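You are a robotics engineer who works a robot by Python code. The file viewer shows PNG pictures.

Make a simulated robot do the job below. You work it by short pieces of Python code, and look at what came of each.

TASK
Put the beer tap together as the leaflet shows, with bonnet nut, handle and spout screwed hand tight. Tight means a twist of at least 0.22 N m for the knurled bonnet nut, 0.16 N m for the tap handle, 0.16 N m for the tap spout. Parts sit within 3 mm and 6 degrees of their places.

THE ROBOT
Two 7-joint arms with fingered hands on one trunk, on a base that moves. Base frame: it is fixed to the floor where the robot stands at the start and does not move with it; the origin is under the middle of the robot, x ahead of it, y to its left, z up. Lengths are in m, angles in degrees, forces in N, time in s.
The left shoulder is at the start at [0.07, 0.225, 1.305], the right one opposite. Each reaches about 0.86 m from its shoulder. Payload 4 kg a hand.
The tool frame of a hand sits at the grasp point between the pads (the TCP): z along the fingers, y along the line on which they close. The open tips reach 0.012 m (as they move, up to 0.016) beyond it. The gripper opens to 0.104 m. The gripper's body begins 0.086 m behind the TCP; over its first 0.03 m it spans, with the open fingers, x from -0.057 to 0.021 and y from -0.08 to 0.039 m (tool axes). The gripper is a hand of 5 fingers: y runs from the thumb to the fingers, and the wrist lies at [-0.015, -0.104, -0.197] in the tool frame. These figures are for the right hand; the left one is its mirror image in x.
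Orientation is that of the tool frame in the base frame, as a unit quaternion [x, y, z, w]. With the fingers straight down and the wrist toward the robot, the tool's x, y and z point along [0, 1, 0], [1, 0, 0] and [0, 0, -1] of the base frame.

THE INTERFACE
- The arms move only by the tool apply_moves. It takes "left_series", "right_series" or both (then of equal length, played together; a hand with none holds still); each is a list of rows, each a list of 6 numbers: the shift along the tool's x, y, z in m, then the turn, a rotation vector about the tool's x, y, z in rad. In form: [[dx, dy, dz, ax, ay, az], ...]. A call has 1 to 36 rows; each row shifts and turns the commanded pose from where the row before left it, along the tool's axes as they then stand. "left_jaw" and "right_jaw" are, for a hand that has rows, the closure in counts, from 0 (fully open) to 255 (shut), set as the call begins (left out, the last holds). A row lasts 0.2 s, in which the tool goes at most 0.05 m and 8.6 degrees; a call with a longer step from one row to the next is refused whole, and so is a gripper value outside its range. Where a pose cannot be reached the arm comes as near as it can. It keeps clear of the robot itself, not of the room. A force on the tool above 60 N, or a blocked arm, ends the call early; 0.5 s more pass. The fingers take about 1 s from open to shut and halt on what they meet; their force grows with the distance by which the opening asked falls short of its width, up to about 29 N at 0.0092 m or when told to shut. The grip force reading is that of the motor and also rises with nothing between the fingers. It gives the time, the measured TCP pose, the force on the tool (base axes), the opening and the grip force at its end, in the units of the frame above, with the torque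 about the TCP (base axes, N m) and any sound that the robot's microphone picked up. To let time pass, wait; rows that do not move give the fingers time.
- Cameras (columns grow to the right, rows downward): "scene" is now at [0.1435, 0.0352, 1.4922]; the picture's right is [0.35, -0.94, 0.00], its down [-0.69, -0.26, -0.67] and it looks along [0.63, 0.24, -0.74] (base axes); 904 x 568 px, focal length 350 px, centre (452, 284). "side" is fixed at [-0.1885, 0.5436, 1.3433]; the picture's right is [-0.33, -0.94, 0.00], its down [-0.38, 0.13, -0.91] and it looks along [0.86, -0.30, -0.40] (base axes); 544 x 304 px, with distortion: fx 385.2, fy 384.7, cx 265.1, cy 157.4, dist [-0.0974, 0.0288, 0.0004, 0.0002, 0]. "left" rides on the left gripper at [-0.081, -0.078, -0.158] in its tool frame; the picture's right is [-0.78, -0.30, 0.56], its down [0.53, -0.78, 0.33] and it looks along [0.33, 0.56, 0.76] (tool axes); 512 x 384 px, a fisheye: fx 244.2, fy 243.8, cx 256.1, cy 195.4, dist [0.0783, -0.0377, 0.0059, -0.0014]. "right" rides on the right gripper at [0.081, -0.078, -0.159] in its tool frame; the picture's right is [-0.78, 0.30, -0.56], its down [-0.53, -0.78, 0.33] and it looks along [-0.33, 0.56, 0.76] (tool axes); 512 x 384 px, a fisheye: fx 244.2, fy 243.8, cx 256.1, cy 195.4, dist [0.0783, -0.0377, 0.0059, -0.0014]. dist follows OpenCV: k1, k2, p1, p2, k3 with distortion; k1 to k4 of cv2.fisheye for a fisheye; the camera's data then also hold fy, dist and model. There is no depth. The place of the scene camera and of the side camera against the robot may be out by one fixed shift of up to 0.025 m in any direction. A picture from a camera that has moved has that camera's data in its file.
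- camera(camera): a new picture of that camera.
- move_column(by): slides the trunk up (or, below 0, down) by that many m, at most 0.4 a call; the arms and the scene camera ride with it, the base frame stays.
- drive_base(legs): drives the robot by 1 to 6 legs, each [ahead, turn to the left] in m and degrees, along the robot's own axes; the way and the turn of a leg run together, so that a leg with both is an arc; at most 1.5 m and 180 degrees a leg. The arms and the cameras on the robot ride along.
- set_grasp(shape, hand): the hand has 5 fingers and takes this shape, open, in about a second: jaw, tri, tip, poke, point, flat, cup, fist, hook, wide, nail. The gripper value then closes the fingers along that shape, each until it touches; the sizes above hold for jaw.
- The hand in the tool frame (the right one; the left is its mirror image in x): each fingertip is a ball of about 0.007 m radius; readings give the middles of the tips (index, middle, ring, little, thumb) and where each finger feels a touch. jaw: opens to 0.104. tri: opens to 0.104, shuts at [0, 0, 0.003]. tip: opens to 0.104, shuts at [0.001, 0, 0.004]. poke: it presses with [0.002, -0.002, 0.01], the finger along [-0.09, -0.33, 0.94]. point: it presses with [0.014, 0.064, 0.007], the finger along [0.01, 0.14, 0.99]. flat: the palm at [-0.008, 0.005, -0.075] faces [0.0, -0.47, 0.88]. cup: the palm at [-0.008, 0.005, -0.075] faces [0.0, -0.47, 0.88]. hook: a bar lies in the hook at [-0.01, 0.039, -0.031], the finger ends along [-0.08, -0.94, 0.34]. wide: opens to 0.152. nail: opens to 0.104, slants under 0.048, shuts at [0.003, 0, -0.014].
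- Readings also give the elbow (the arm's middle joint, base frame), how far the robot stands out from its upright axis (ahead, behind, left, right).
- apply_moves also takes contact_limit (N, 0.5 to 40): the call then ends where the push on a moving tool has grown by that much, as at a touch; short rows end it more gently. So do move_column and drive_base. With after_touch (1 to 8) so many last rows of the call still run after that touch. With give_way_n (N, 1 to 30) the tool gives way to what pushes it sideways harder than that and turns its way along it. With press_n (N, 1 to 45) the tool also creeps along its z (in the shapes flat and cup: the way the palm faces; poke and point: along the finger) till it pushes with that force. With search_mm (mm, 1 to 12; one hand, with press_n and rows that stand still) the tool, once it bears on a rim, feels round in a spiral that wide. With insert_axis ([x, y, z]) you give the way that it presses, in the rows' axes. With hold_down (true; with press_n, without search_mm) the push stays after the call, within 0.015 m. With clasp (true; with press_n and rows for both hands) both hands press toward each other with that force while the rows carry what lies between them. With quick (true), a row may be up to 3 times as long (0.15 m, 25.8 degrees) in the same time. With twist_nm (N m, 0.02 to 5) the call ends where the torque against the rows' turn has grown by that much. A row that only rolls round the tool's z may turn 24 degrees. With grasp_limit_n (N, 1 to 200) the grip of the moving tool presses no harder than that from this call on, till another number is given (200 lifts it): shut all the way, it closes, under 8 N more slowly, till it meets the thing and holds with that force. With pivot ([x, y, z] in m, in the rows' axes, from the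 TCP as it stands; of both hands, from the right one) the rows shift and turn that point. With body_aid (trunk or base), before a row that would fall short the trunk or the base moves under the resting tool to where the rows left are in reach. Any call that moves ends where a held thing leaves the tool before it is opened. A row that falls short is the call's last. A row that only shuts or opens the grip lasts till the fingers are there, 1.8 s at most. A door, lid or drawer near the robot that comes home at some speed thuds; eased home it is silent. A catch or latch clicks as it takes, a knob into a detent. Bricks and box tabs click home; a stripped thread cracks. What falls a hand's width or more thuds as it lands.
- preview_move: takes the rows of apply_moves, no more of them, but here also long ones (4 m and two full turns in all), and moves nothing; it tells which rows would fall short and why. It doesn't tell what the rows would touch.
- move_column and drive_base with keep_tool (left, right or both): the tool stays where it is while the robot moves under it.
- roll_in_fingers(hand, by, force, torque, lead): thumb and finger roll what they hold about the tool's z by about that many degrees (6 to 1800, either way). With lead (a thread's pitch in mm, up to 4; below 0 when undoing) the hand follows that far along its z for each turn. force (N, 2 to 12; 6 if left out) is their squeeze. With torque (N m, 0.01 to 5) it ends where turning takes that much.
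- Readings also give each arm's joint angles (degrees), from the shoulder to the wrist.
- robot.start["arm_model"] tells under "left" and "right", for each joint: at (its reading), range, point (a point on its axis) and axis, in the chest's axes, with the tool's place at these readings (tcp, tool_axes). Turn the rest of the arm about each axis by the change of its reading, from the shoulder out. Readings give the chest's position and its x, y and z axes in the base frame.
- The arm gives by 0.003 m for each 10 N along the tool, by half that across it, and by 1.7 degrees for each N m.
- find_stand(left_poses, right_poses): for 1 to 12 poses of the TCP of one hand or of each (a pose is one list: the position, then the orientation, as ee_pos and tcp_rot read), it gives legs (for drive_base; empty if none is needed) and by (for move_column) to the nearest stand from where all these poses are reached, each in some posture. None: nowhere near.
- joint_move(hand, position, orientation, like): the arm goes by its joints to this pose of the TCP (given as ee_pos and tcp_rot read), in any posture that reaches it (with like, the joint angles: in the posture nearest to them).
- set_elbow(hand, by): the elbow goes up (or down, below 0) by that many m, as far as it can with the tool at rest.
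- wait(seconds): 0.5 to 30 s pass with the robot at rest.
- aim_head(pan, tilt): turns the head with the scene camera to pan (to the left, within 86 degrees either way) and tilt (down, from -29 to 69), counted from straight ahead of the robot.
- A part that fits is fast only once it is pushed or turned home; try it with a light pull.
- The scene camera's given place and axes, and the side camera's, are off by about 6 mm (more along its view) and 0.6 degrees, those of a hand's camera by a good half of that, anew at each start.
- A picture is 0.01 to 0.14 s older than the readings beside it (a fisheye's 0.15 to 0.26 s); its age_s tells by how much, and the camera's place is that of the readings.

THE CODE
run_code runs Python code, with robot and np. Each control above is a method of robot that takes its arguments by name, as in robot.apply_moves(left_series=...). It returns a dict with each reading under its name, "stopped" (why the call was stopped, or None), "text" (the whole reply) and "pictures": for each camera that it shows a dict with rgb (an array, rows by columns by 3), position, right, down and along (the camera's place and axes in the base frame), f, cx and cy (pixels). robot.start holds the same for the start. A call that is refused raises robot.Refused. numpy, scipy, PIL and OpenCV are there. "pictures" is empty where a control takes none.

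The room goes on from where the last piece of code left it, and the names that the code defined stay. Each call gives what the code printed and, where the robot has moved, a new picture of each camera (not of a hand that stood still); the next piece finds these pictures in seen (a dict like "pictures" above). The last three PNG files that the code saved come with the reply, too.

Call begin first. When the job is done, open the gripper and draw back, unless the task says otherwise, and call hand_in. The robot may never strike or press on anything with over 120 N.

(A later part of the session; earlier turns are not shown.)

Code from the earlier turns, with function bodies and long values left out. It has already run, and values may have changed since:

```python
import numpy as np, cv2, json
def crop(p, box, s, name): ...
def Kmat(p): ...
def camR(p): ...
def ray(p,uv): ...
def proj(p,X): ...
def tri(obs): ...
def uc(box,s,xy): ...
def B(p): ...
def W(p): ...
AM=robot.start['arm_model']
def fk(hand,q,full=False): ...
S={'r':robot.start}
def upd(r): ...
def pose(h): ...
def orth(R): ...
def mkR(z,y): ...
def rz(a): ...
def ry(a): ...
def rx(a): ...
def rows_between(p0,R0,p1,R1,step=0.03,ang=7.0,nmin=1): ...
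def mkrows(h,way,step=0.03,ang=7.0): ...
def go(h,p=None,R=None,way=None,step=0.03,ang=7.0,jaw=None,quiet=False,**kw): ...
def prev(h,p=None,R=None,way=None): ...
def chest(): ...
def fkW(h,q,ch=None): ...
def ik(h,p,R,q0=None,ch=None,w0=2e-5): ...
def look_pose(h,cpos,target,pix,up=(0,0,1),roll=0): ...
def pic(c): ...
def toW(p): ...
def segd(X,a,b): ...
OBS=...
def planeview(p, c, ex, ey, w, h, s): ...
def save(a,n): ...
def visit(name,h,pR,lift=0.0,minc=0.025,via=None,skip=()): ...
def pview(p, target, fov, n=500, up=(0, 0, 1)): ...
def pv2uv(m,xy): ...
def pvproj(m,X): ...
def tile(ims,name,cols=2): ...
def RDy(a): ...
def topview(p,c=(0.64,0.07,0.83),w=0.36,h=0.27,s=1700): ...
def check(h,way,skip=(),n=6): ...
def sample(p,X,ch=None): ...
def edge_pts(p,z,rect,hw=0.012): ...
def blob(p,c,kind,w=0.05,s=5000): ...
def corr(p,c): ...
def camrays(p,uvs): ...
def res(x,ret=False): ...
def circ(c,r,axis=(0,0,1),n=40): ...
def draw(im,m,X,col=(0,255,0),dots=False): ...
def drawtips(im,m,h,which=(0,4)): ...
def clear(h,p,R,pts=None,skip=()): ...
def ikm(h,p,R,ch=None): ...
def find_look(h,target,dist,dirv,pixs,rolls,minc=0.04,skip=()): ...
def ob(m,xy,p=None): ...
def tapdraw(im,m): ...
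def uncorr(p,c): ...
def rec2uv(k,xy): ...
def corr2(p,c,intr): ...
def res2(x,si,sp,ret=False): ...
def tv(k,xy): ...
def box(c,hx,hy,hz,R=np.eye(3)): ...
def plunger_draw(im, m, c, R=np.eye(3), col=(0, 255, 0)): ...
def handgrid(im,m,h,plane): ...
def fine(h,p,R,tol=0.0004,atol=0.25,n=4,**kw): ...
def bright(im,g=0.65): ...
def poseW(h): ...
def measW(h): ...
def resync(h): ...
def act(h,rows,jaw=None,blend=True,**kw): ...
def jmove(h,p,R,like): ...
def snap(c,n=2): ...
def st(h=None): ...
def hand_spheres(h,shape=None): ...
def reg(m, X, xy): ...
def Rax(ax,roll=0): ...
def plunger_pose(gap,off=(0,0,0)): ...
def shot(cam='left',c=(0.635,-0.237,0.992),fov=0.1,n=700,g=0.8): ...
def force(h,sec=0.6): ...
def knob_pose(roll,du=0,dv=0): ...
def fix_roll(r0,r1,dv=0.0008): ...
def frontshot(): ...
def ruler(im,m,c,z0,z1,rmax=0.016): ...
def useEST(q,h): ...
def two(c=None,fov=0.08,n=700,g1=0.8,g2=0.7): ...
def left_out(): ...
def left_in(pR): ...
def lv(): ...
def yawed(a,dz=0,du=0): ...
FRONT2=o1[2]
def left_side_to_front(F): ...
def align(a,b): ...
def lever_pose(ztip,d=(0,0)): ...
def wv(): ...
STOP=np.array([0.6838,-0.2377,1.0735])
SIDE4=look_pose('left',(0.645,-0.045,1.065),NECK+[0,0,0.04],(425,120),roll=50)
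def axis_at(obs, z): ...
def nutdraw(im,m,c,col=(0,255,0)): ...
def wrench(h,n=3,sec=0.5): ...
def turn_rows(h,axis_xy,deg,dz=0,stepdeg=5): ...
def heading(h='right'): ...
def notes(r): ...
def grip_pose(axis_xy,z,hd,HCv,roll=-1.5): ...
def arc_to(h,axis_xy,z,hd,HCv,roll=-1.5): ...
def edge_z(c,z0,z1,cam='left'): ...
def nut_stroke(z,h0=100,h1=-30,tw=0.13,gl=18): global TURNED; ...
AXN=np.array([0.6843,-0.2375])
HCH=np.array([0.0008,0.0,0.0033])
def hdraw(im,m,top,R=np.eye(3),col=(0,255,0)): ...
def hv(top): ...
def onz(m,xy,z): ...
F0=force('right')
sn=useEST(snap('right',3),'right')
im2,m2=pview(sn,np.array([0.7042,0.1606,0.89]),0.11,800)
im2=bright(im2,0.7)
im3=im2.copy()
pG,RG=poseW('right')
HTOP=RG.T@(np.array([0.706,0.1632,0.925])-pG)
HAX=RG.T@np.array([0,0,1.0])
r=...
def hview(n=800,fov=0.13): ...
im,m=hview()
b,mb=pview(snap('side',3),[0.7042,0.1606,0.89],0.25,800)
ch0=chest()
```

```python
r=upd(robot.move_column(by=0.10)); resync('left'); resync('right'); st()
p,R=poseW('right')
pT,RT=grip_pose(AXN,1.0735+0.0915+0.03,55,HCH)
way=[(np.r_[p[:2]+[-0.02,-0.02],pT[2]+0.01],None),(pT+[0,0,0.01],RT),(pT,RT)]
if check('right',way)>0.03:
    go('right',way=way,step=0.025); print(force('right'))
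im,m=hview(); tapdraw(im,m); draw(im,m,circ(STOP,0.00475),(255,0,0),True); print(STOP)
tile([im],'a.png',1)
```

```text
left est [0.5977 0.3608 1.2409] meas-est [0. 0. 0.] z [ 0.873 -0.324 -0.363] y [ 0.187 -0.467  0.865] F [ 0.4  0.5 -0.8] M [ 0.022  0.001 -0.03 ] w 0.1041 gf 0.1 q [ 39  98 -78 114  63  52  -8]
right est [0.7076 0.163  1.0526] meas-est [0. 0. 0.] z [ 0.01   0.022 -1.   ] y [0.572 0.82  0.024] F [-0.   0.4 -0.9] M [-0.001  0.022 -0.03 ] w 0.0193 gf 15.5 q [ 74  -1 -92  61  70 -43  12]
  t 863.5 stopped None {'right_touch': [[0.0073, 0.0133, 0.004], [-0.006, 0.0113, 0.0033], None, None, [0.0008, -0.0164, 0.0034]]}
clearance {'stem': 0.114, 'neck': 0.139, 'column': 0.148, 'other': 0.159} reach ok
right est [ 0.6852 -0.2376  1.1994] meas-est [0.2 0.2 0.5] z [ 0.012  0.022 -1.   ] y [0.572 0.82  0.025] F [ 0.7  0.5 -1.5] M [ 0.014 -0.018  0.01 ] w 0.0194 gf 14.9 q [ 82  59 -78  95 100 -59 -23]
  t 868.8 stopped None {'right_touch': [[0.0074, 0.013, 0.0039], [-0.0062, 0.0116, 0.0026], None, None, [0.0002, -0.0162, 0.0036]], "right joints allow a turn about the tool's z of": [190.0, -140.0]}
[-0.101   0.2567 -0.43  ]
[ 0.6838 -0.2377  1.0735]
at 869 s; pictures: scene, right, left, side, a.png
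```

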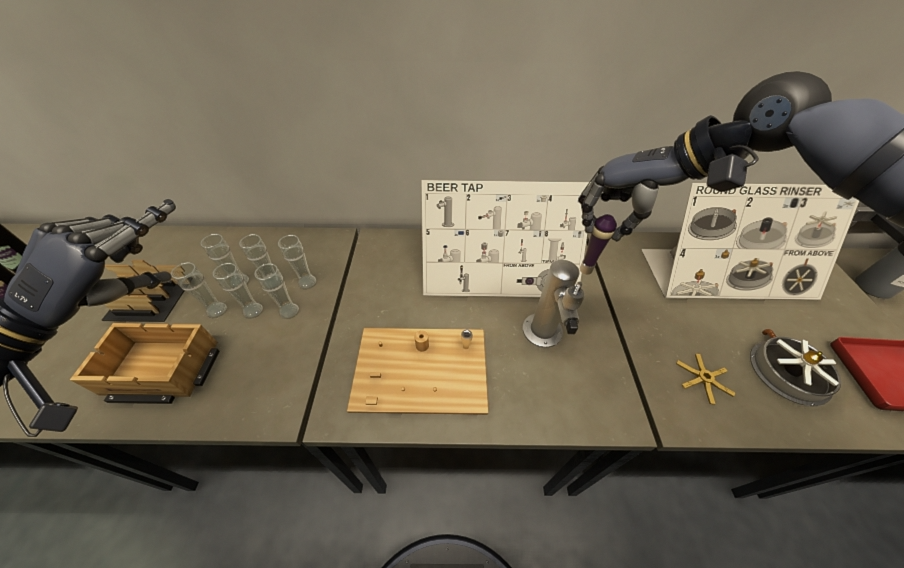

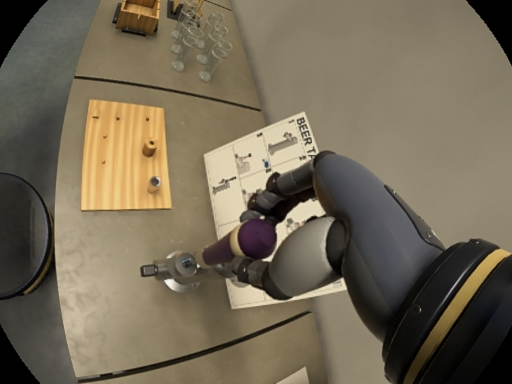

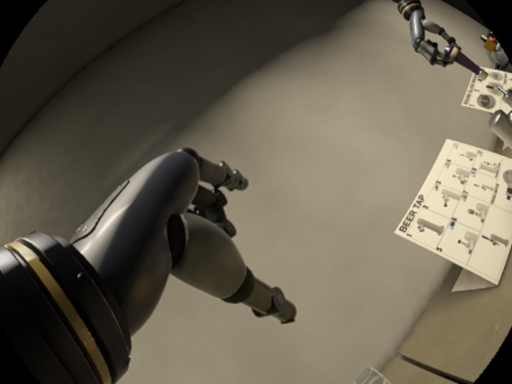

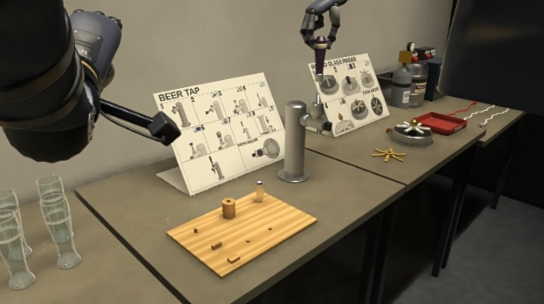

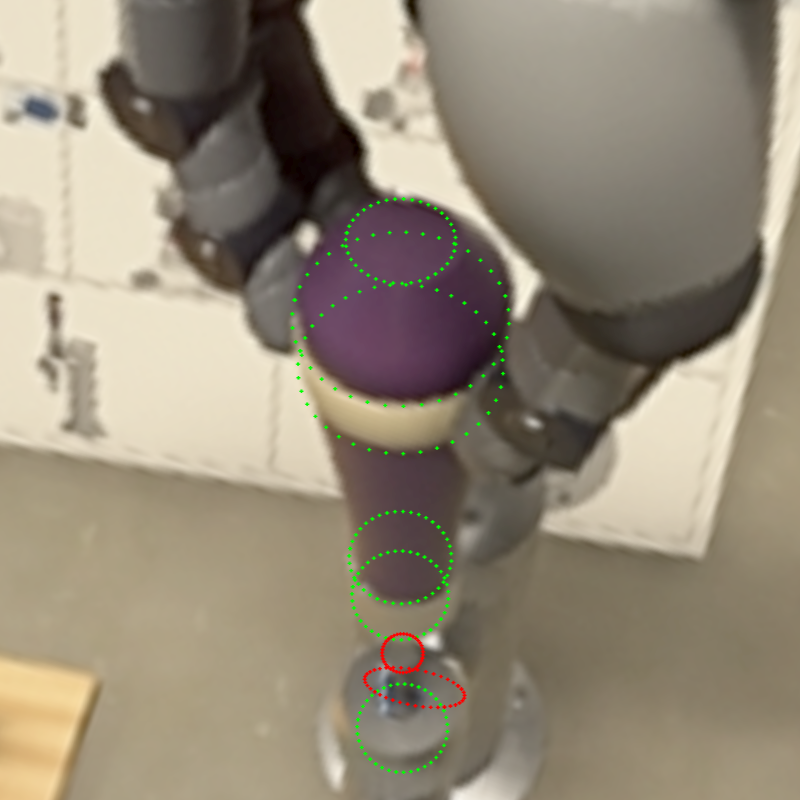

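```python
OBS['handle']=((0.684,-0.2377,1.07),(0.684,-0.2377,1.21),0.016)
SIDE5=look_pose('left',(0.655,-0.05,1.08),(0.684,-0.2377,1.09),(425,120),roll=50)
print(SIDE5[0],SIDE4[0],ikm('left',*SIDE5)[:2],clear('left',*SIDE5))
left_in(SIDE5)
def hpose():
    p,R=poseW('right'); return p+R@HTOP, R@HAX
def lview(c=(0.684,-0.2377,1.11),fov=0.18,n=900,g=0.8,ov=True):
    im,m=pview(snap('left',3),c,fov,n); im=bright(im,g)
    if ov:
        top,ax=hpose(); hdraw(im,m,top,align([0,0,1],ax)); draw(im,m,circ(STOP,0.00475),(255,0,0),True); draw(im,m,circ([0.6838,-0.2377,1.047],0.015),(255,0,0),True)
    return im,m
a,ma=lview(c=(0.684,-0.2377,1.125),fov=0.22); b,mb=lview(c=(0.684,-0.2377,1.08),fov=0.09,ov=False)
tile([a,b],'a.png')
```

```text
[ 0.808  -0.1606  1.1314] [ 0.8035 -0.1518  1.1069] (array([ 61.7129,  -2.6719, -95.0119,  29.7656,  44.936 ,  51.4703,  11.8741]), 7.312929077018198e-05) {'other': 0.076, 'column': 0.091, 'handle': 0.097, 'faucet': 0.127}
clearance {'other': 0.076, 'column': 0.091, 'handle': 0.097, 'faucet': 0.127} reach ok
at 875 s; pictures: scene, left, side, a.png
```

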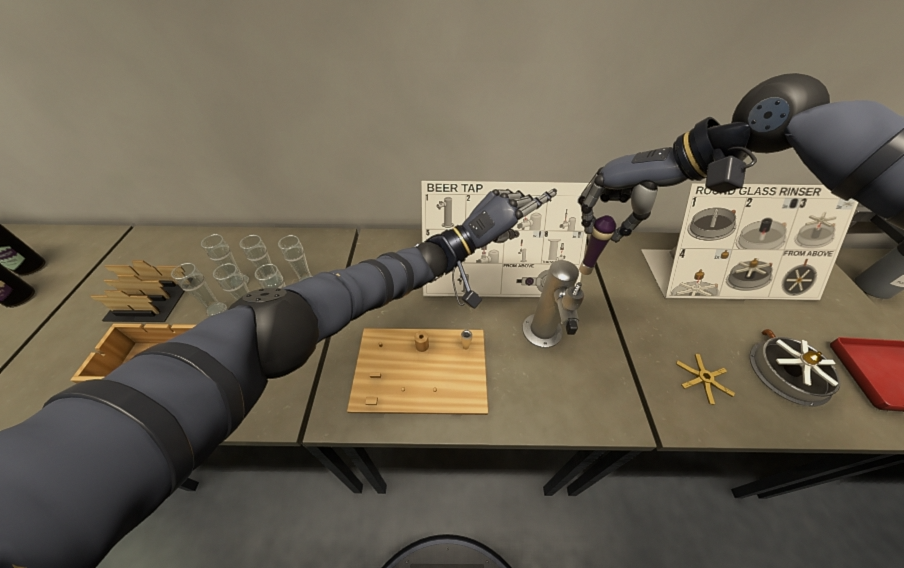

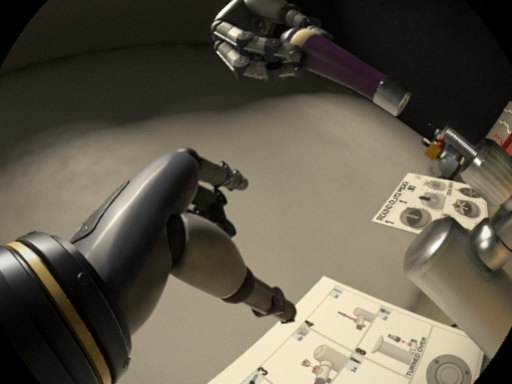

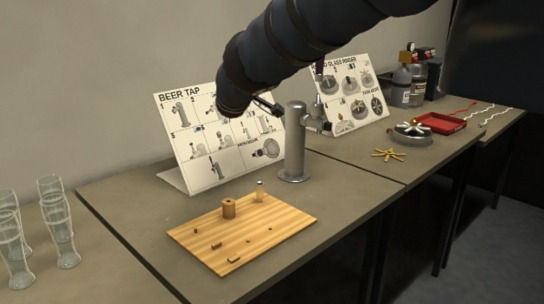

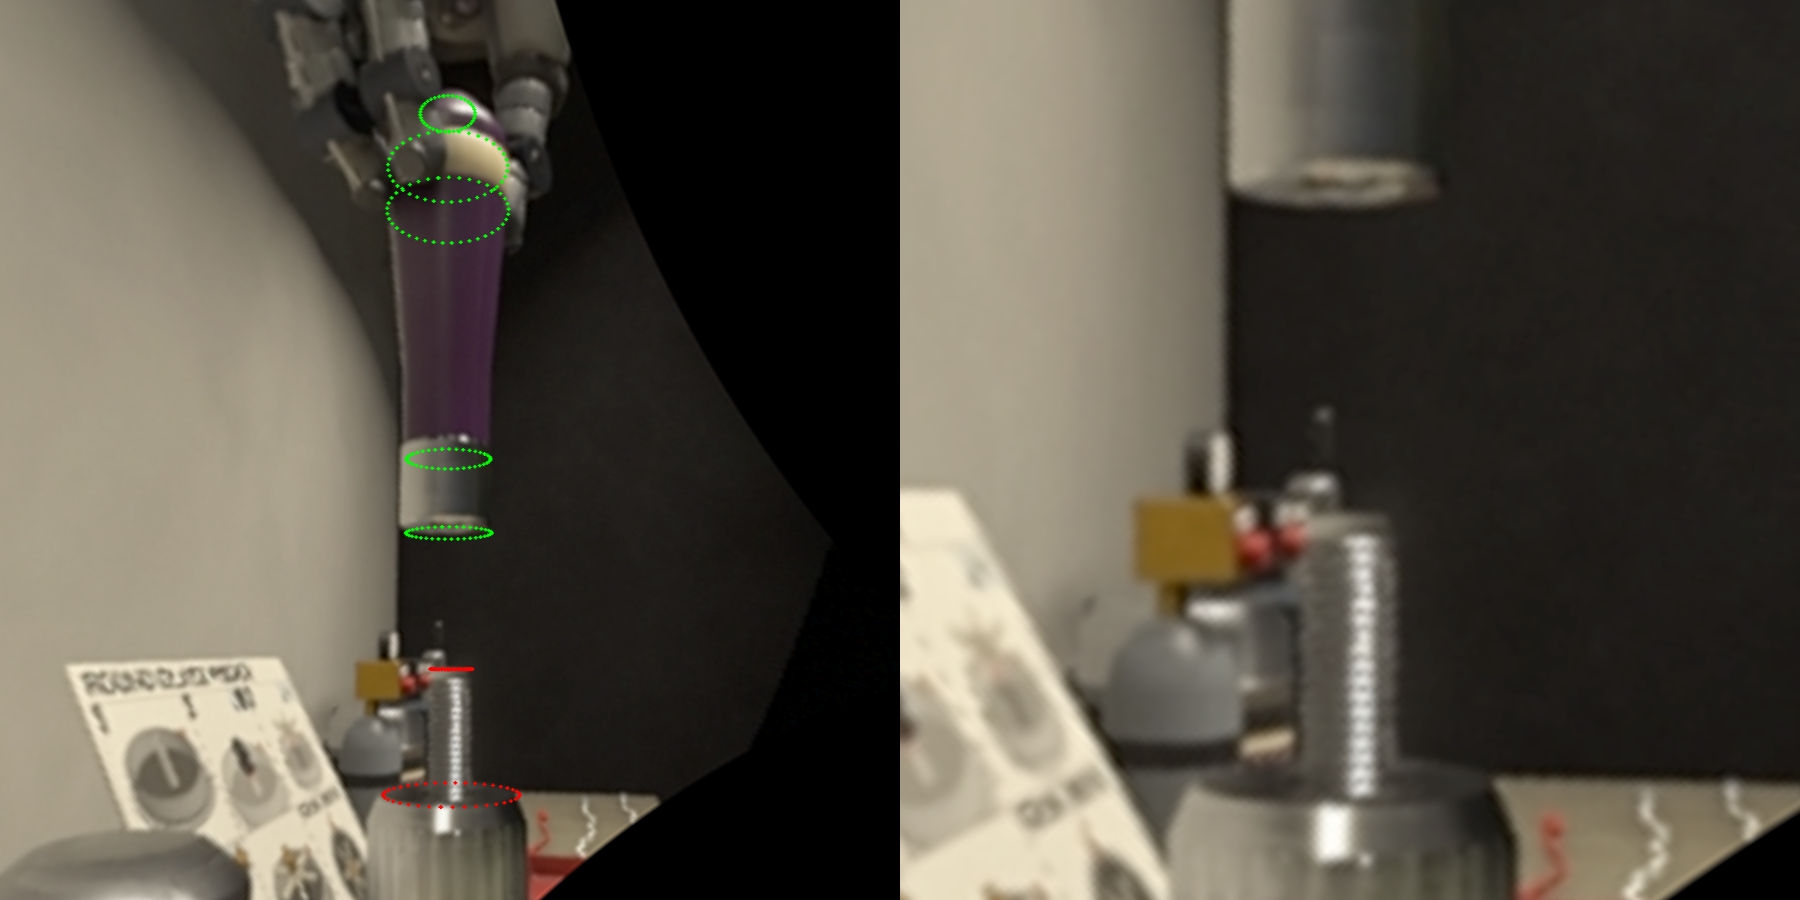

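```python
sideA=(ma,mb)
print(FRONT2[0],FRONT2[1])
FRONT3=(FRONT2[0]+np.array([0,0,0.05]),FRONT2[1])
print(ikm('left',*FRONT3)[:2],clear('left',*FRONT3))
left_side_to_front(FRONT3)
a,ma=lview(c=(0.684,-0.2377,1.125),fov=0.22); b,mb=lview(c=(0.684,-0.2377,1.08),fov=0.09,ov=False)
tile([a,b],'a.png'); print(ma[0]['position'])
```

```text
[ 0.632  -0.0968  1.022 ] [[-0.2152  0.4237  0.8799]
 [ 0.9605  0.2548  0.1122]
 [-0.1767  0.8692 -0.4618]]
(array([  6.5148, -14.862 , -53.6469,  75.0847,  77.4519,  69.4623, -77.3354]), 2.8418335662394047e-05) {'knob': 0.112, 'faucet': 0.116, 'neck': 0.119, 'stub': 0.128}
clearance {'other': 0.074, 'column': 0.095, 'handle': 0.095, 'knob': 0.112} reach ok
[ 0.479  -0.2148  1.0893]
at 880 s; pictures: scene, left, side, a.png
```

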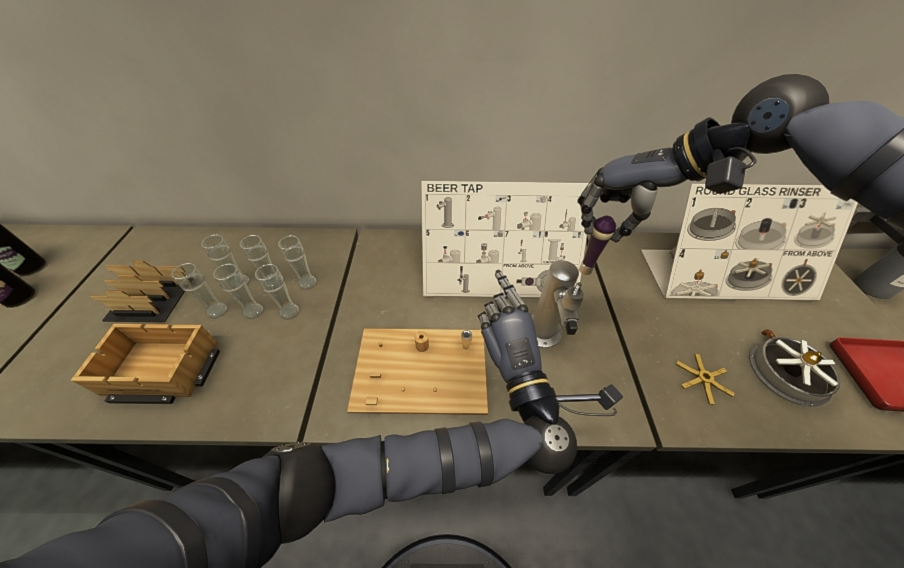

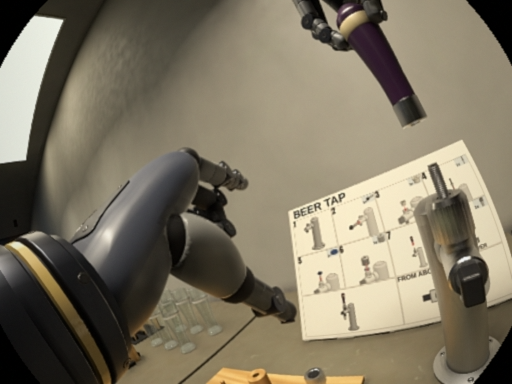

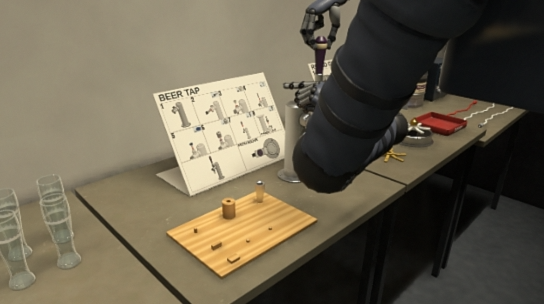

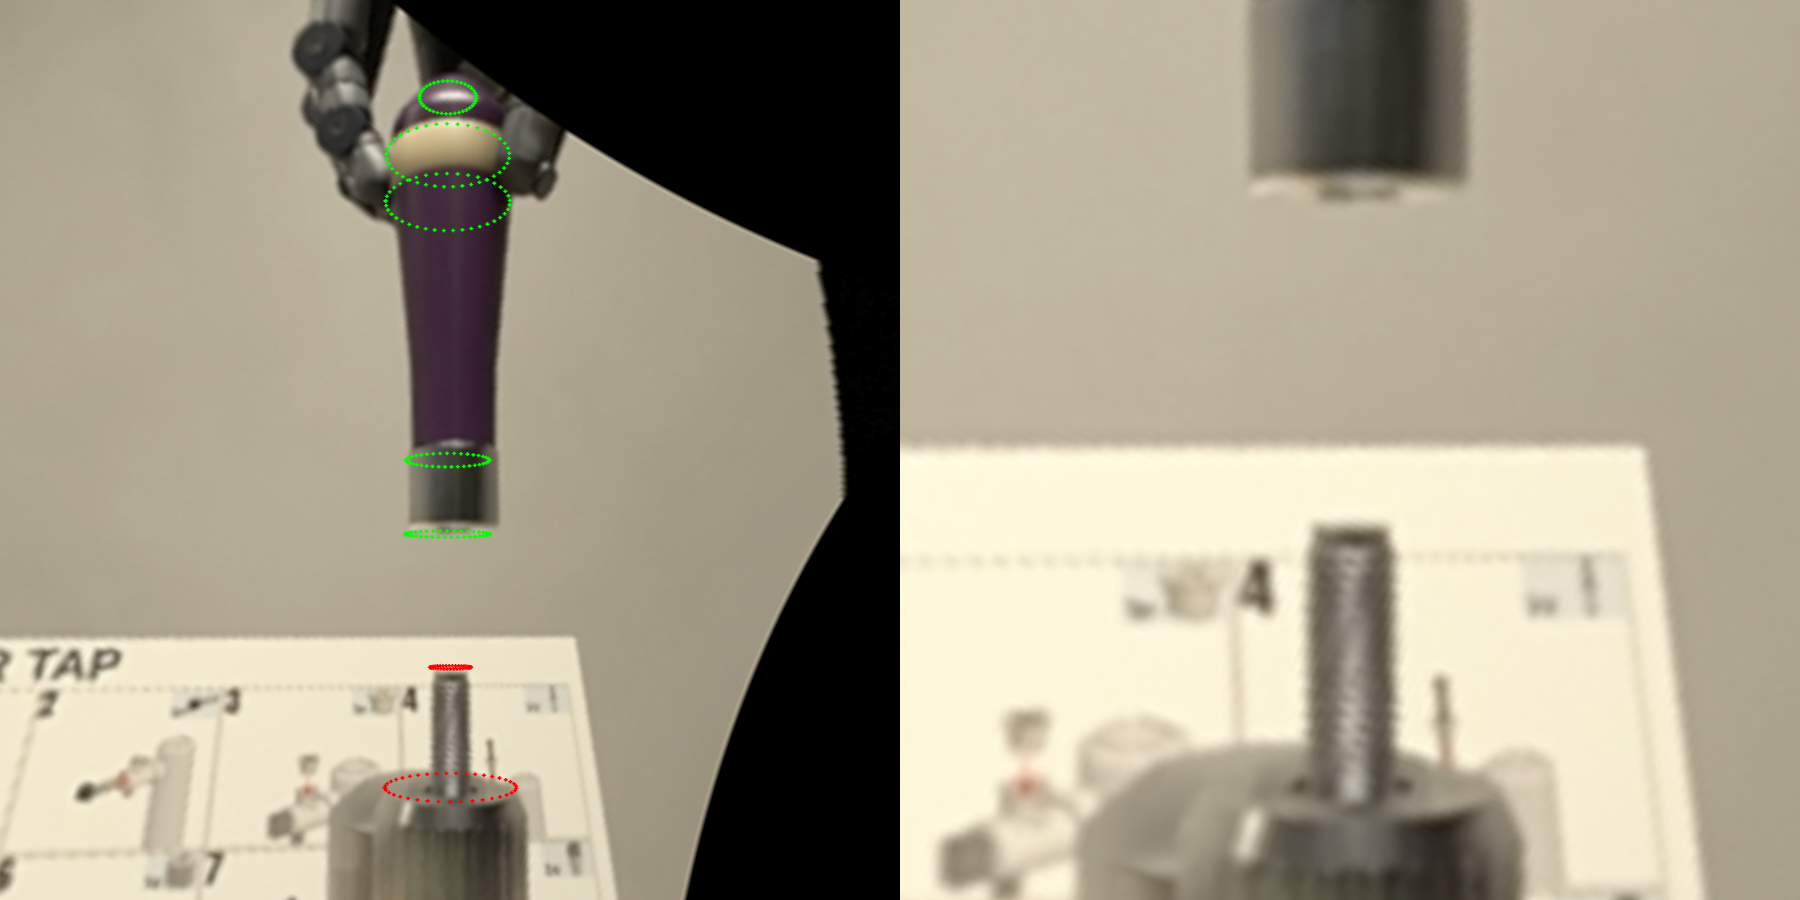

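```python
p,R=poseW('right')
bot=np.array([0.6838+0.0013,-0.2377-0.0008,1.0725+0.0343]); ax=np.array([-0.0012,0.0007,0.09]); ax/=np.linalg.norm(ax)
HBOT=R.T@(bot-p); HAX=R.T@ax; HTOP=HBOT+HAX*0.115
STOP=np.array([0.6838,-0.2377,1.0725])
def hplace(b,hd=None):
    p,R=poseW('right'); R2=align(R@HAX,[0,0,1])@R
    if hd is not None: R2=rz(hd-np.degrees(np.arctan2(R2[1,1],R2[0,1])))@R2
    return np.array(b)-R2@HBOT,R2
go('right',*hplace(STOP+[0,0,0.004]),step=0.008,blend=False); F0=force('right',1.0)
a,ma=lview(c=(0.684,-0.2377,1.115),fov=0.2); b,mb=lview(c=(0.684,-0.2377,1.075),fov=0.06,ov=False)
tile([a,b],'a.png'); print(F0)
```

```text
right est [ 0.6852 -0.2375  1.1691] meas-est [0.5 0.3 0.6] z [-0.002  0.029 -1.   ] y [0.572 0.82  0.023] F [-0.2  0.5 -1.7] M [-0.009  0.004 -0.04 ] w 0.0193 gf 15.3 q [ 78  59 -79  94 100 -56 -25]
  t 880.8 stopped None {'right_touch': [[0.0068, 0.0128, 0.0033], [-0.0066, 0.0123, 0.0032], None, None, [0.0007, -0.0156, 0.0028]], "right joints allow a turn about the tool's z of": [190.0, -140.0]}
[ 0.1317  0.0931 -0.71  ]
at 882 s; pictures: scene, right, side, a.png
```

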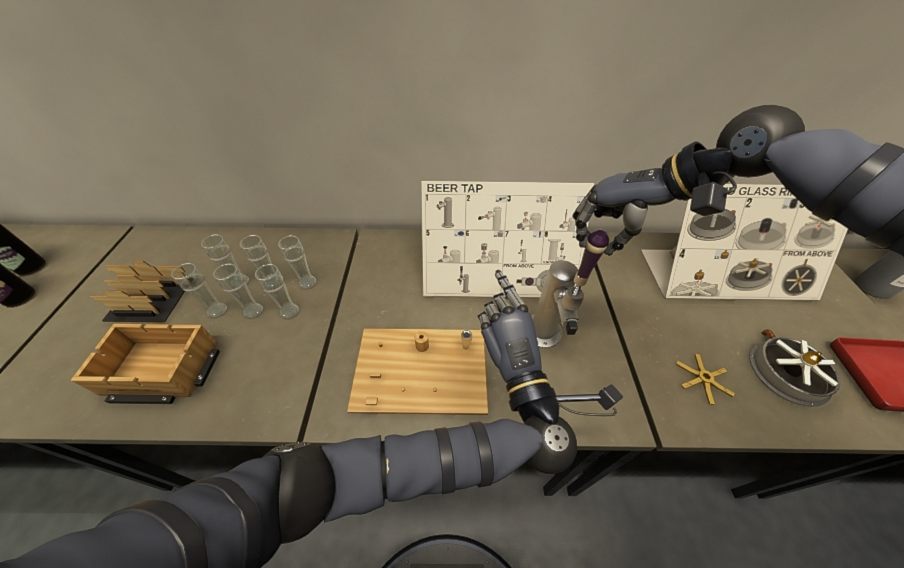

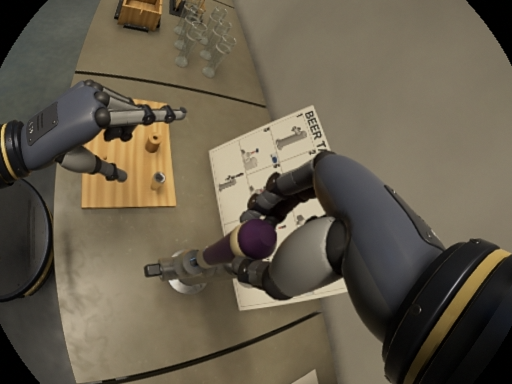

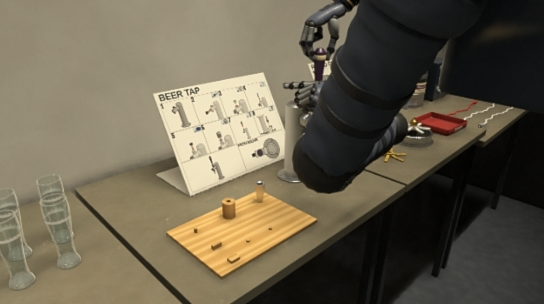

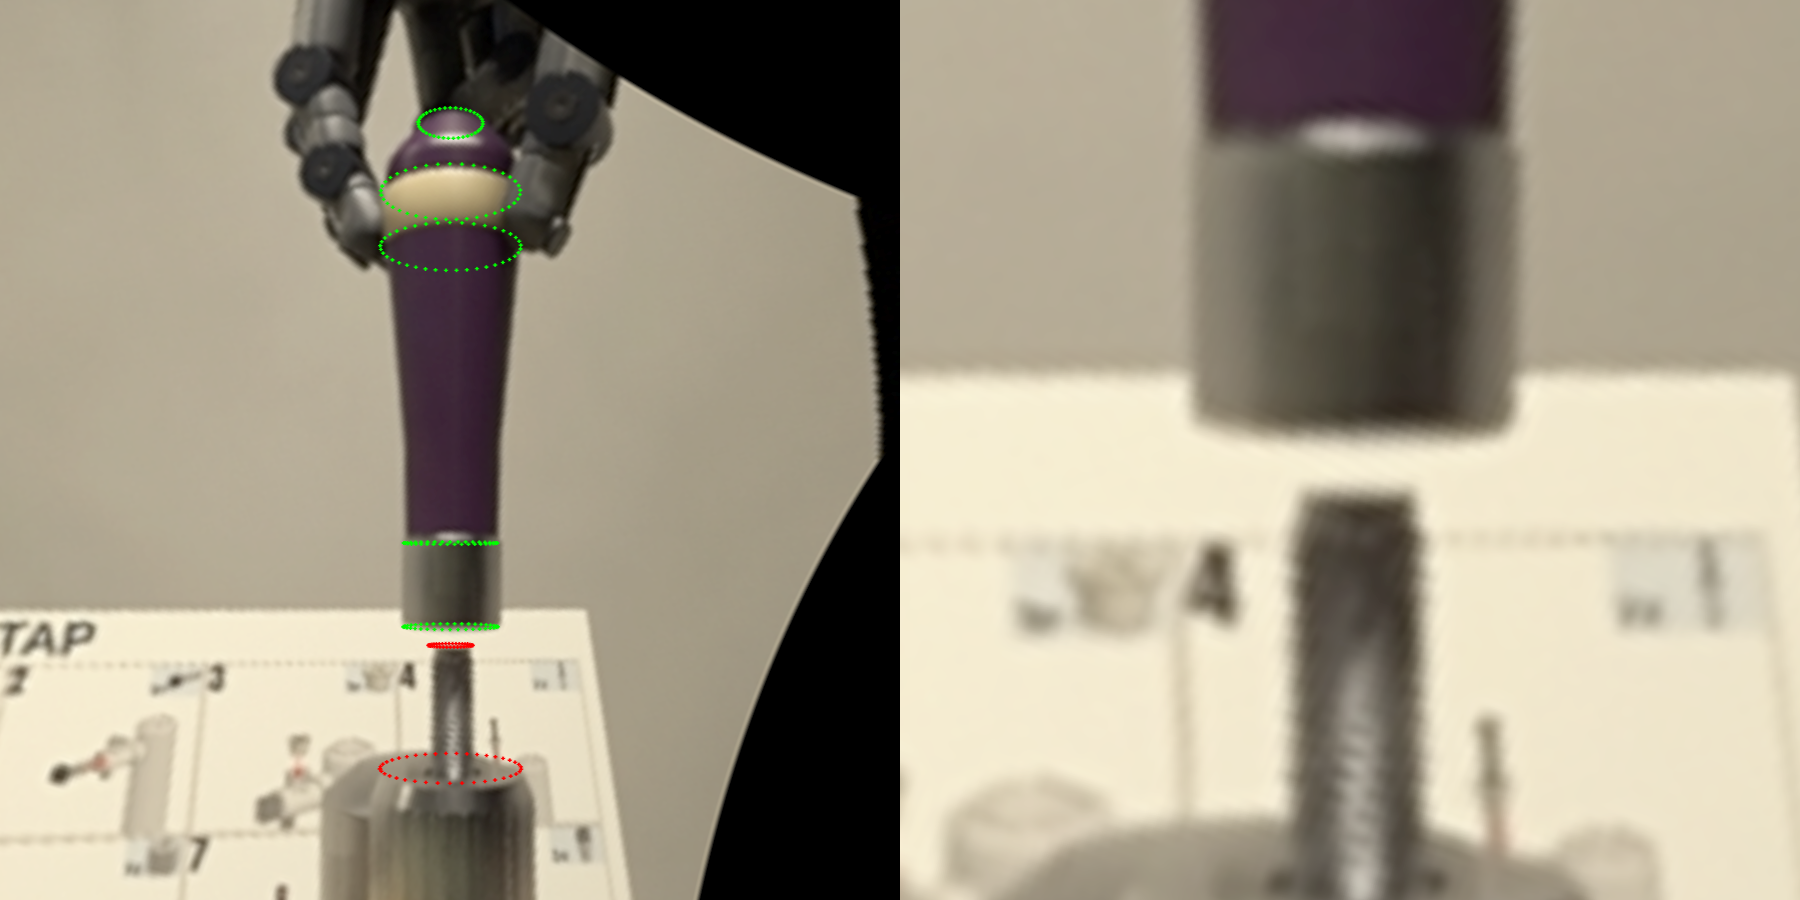

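```python
def left_front_to_side(Sd):
    p0,R0=poseW('left'); way=[(p0+[0.01,0.04,0.03],None),(Sd[0]+[-0.05,0.06,0.0],Sd[1]),Sd]
    assert check('left',way)>0.03; go('left',way=way,quiet=True); force('left')
left_front_to_side(SIDE5)
a,ma=lview(c=(0.684,-0.2377,1.115),fov=0.2); b,mb=lview(c=(0.684,-0.2377,1.075),fov=0.06,ov=False,g=0.6)
tile([a,b],'a.png')
```

```text
clearance {'other': 0.065, 'column': 0.091, 'handle': 0.095, 'knob': 0.117} reach ok
at 886 s; pictures: scene, left, side, a.png
```

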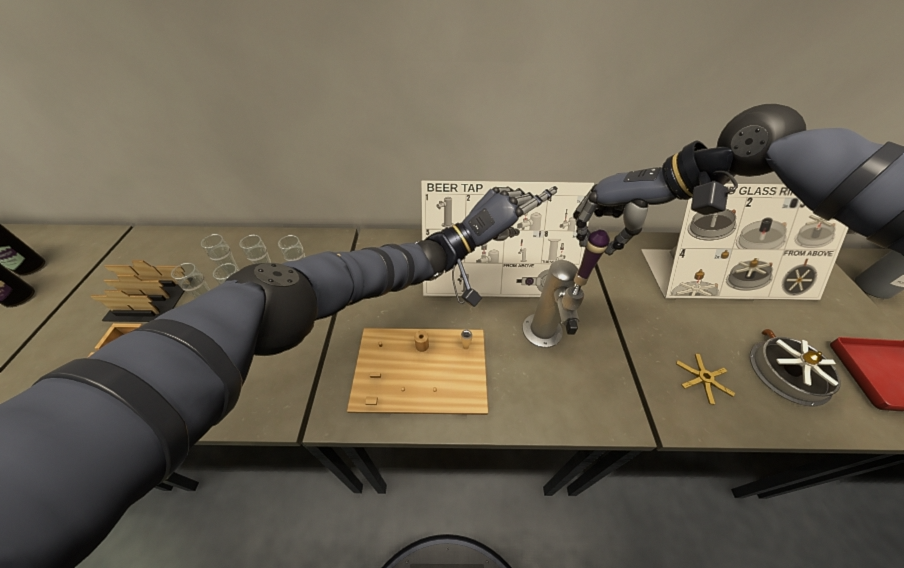

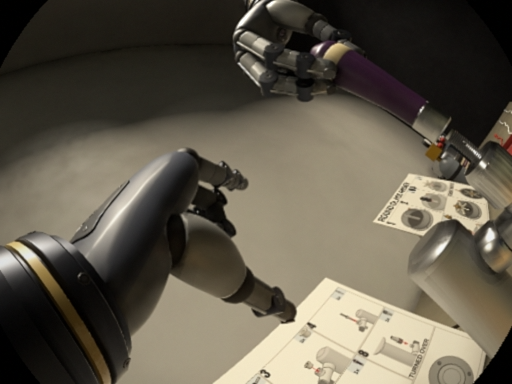

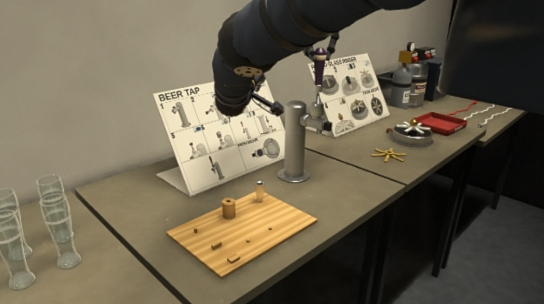

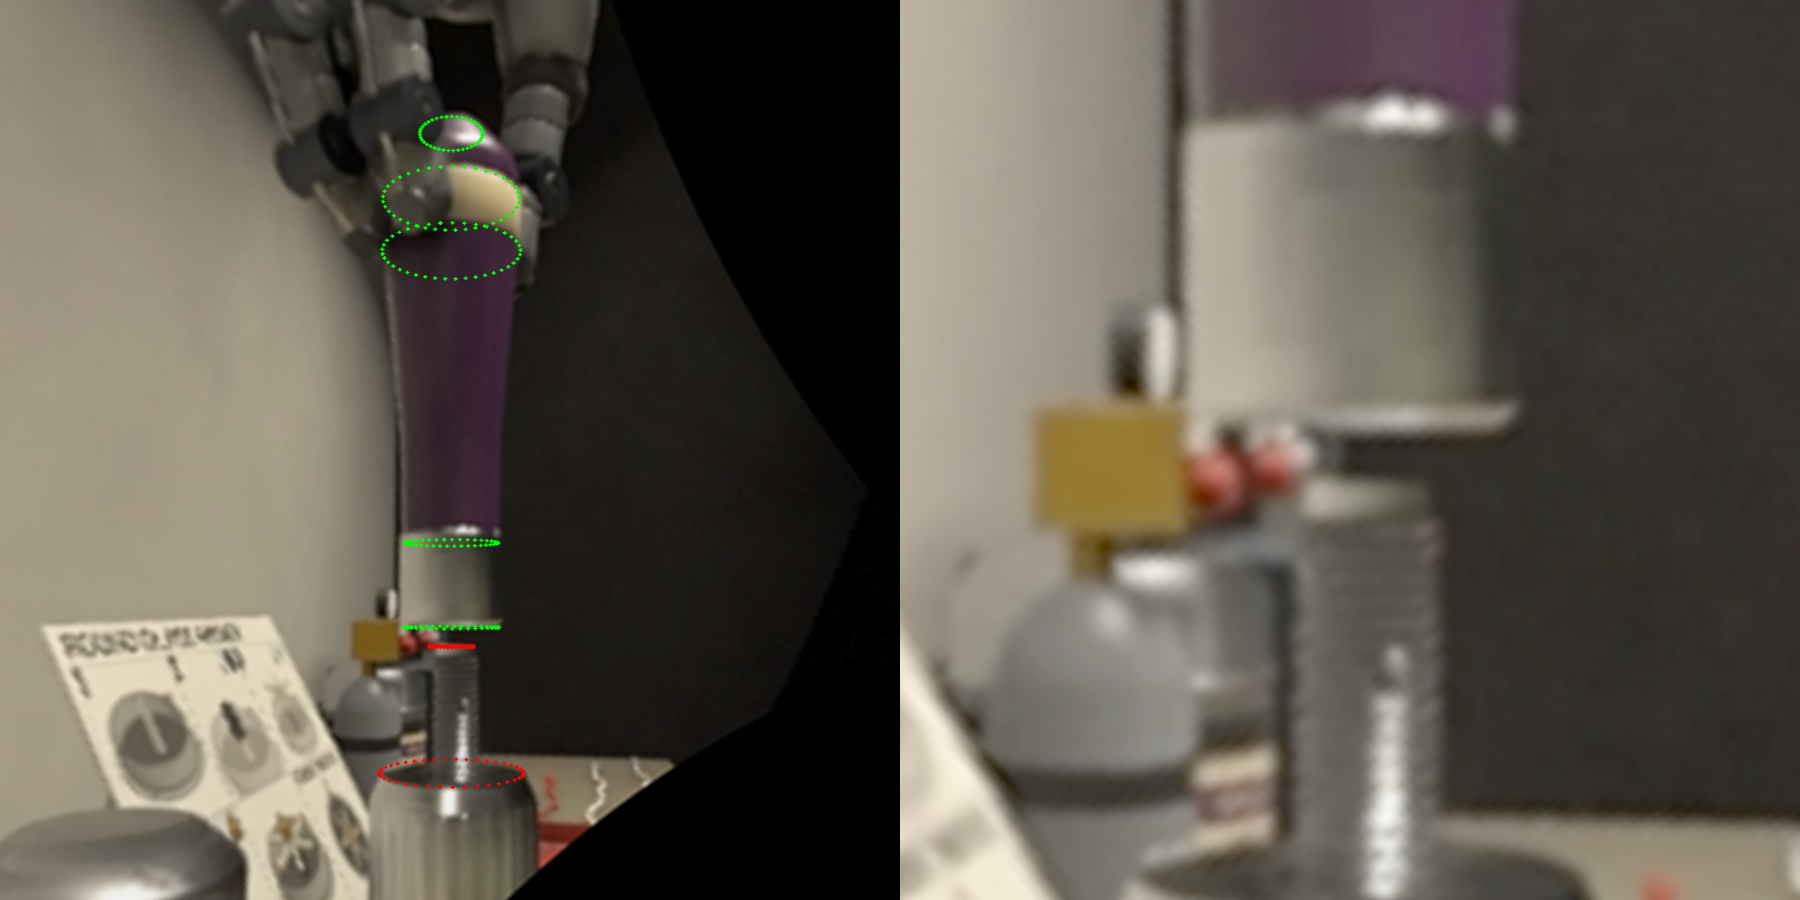

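```python
p,R=poseW('right'); go('right',p+[-0.0011,-0.0001,0],None,blend=False,quiet=True); F0=force('right',1.0)
b0,mb=lview(c=(0.684,-0.2377,1.075),fov=0.06,n=600,ov=False,g=0.6)
ims=[b0]
for i in range(9):
    p,R=poseW('right'); act('right',[list(R.T@np.array([0,0,-0.001]))+[0,0,0]],blend=False); F=force('right')-F0
    print(i,(poseW('right')[0]+poseW('right')[1]@HBOT).round(4),F.round(2))
    if F[2]>1.5: break
b1,mb=lview(c=(0.684,-0.2377,1.075),fov=0.06,n=600,ov=False,g=0.6); ims.append(b1)
a,ma=lview(c=(0.684,-0.2377,1.115),fov=0.2,n=600); ims.append(a)
tile(ims,'a.png',3)
```

```text
0 [ 0.6827 -0.2378  1.0755] [-0.12 -0.14 -0.11]
1 [ 0.6827 -0.2378  1.0745] [-0.32 -0.06  0.16]
2 [ 0.6827 -0.2378  1.0735] [0.17 0.12 0.  ]
3 [ 0.6827 -0.2378  1.0725] [0.4  0.06 1.09]
4 [ 0.6827 -0.2378  1.0715] [0.34 0.34 0.04]
5 [ 0.6827 -0.2378  1.0705] [0.56 0.04 0.16]
6 [ 0.6827 -0.2378  1.0695] [-0.05 -0.03  0.14]
7 [ 0.6827 -0.2378  1.0685] [0.24 0.1  0.1 ]
8 [ 0.6827 -0.2378  1.0675] [ 0.45 -0.03 -0.23]
at 907 s; pictures: scene, right, side, a.png
```

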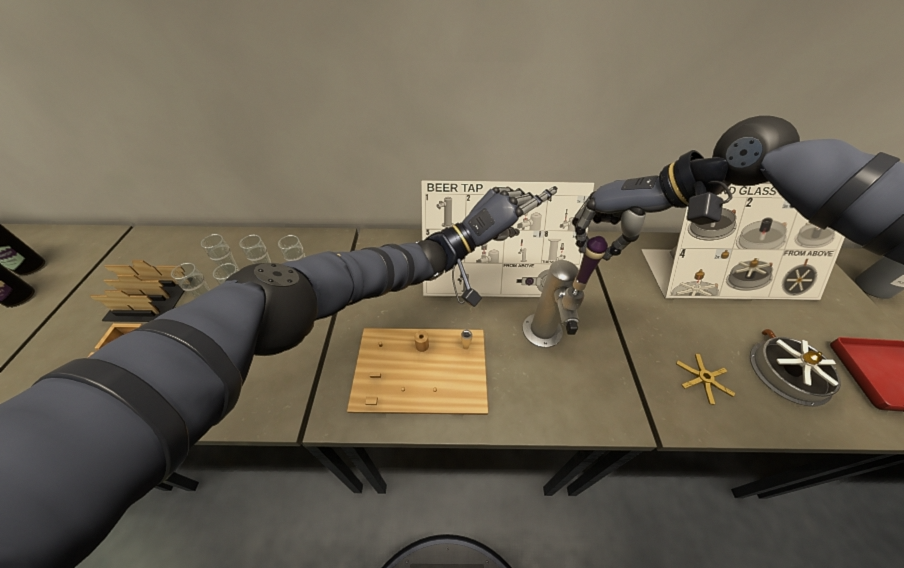

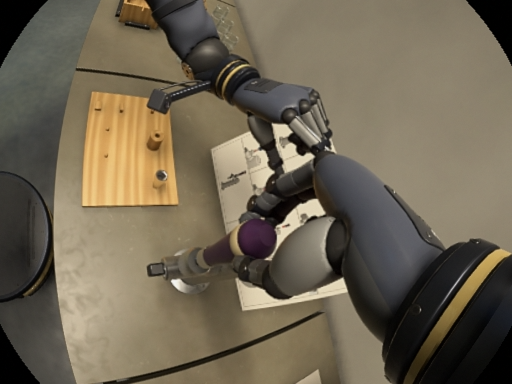

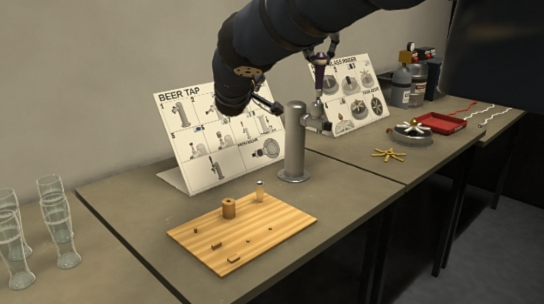

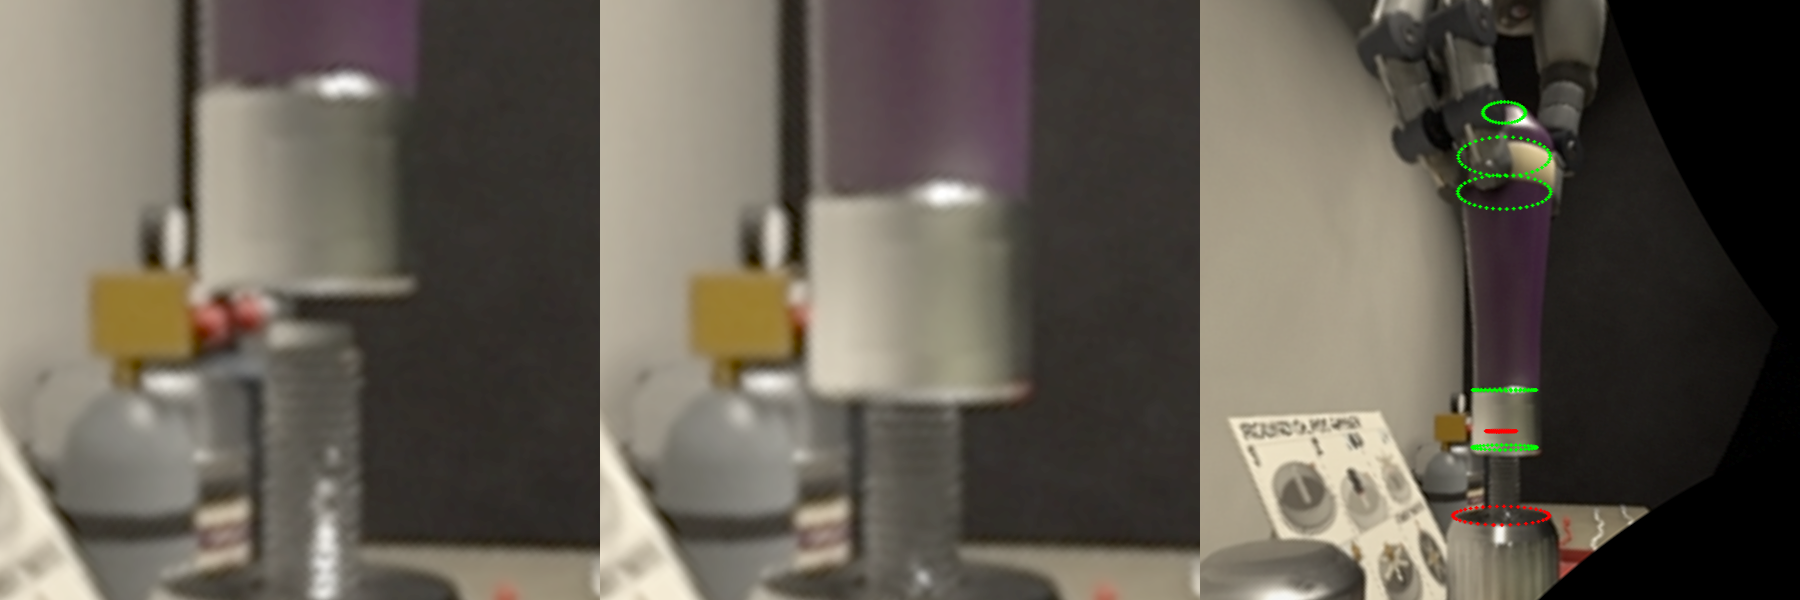

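```python
def nudge(h,d,**kw):
    R=poseW(h)[1]; return act(h,[list(R.T@np.array(d,float))+[0,0,0]],blend=False,**kw)
nudge('right',[0.0004,0,0])
for i in range(10):
    nudge('right',[0,0,-0.001]); F=force('right')-F0
    print(i,(poseW('right')[0]+poseW('right')[1]@HBOT).round(4),F.round(2),((measW('right')[0]-poseW('right')[0])*1000).round(1))
    if F[2]>1.5: break
b1,mb=lview(c=(0.684,-0.2377,1.065),fov=0.06,n=800,ov=False,g=0.6); ruler(b1,mb,STOP,1.04,1.09,0.012)
a,ma=lview(c=(0.684,-0.2377,1.115),fov=0.2,n=800)
tile([b1,a],'a.png',2)
```

```text
0 [ 0.6831 -0.2378  1.0665] [0.33 0.11 0.13] [ 1.6 -0.5 -0.6]
1 [ 0.6831 -0.2378  1.0655] [ 0.38 -0.37  0.27] [ 1.7 -0.6  0.4]
2 [ 0.6831 -0.2378  1.0645] [0.79 0.08 0.28] [ 1.1 -0.4 -1.2]
3 [ 0.6831 -0.2378  1.0635] [ 0.24  0.22 -0.12] [-0.2  0.4  0.3]
4 [ 0.6831 -0.2378  1.0625] [0.36 0.59 0.58] [ 0.2 -0.2  0.8]
5 [ 0.6831 -0.2378  1.0615] [0.84 0.41 3.33] [-0.4 -0.2  1.6]
at 919 s; pictures: scene, right, side, a.png
```

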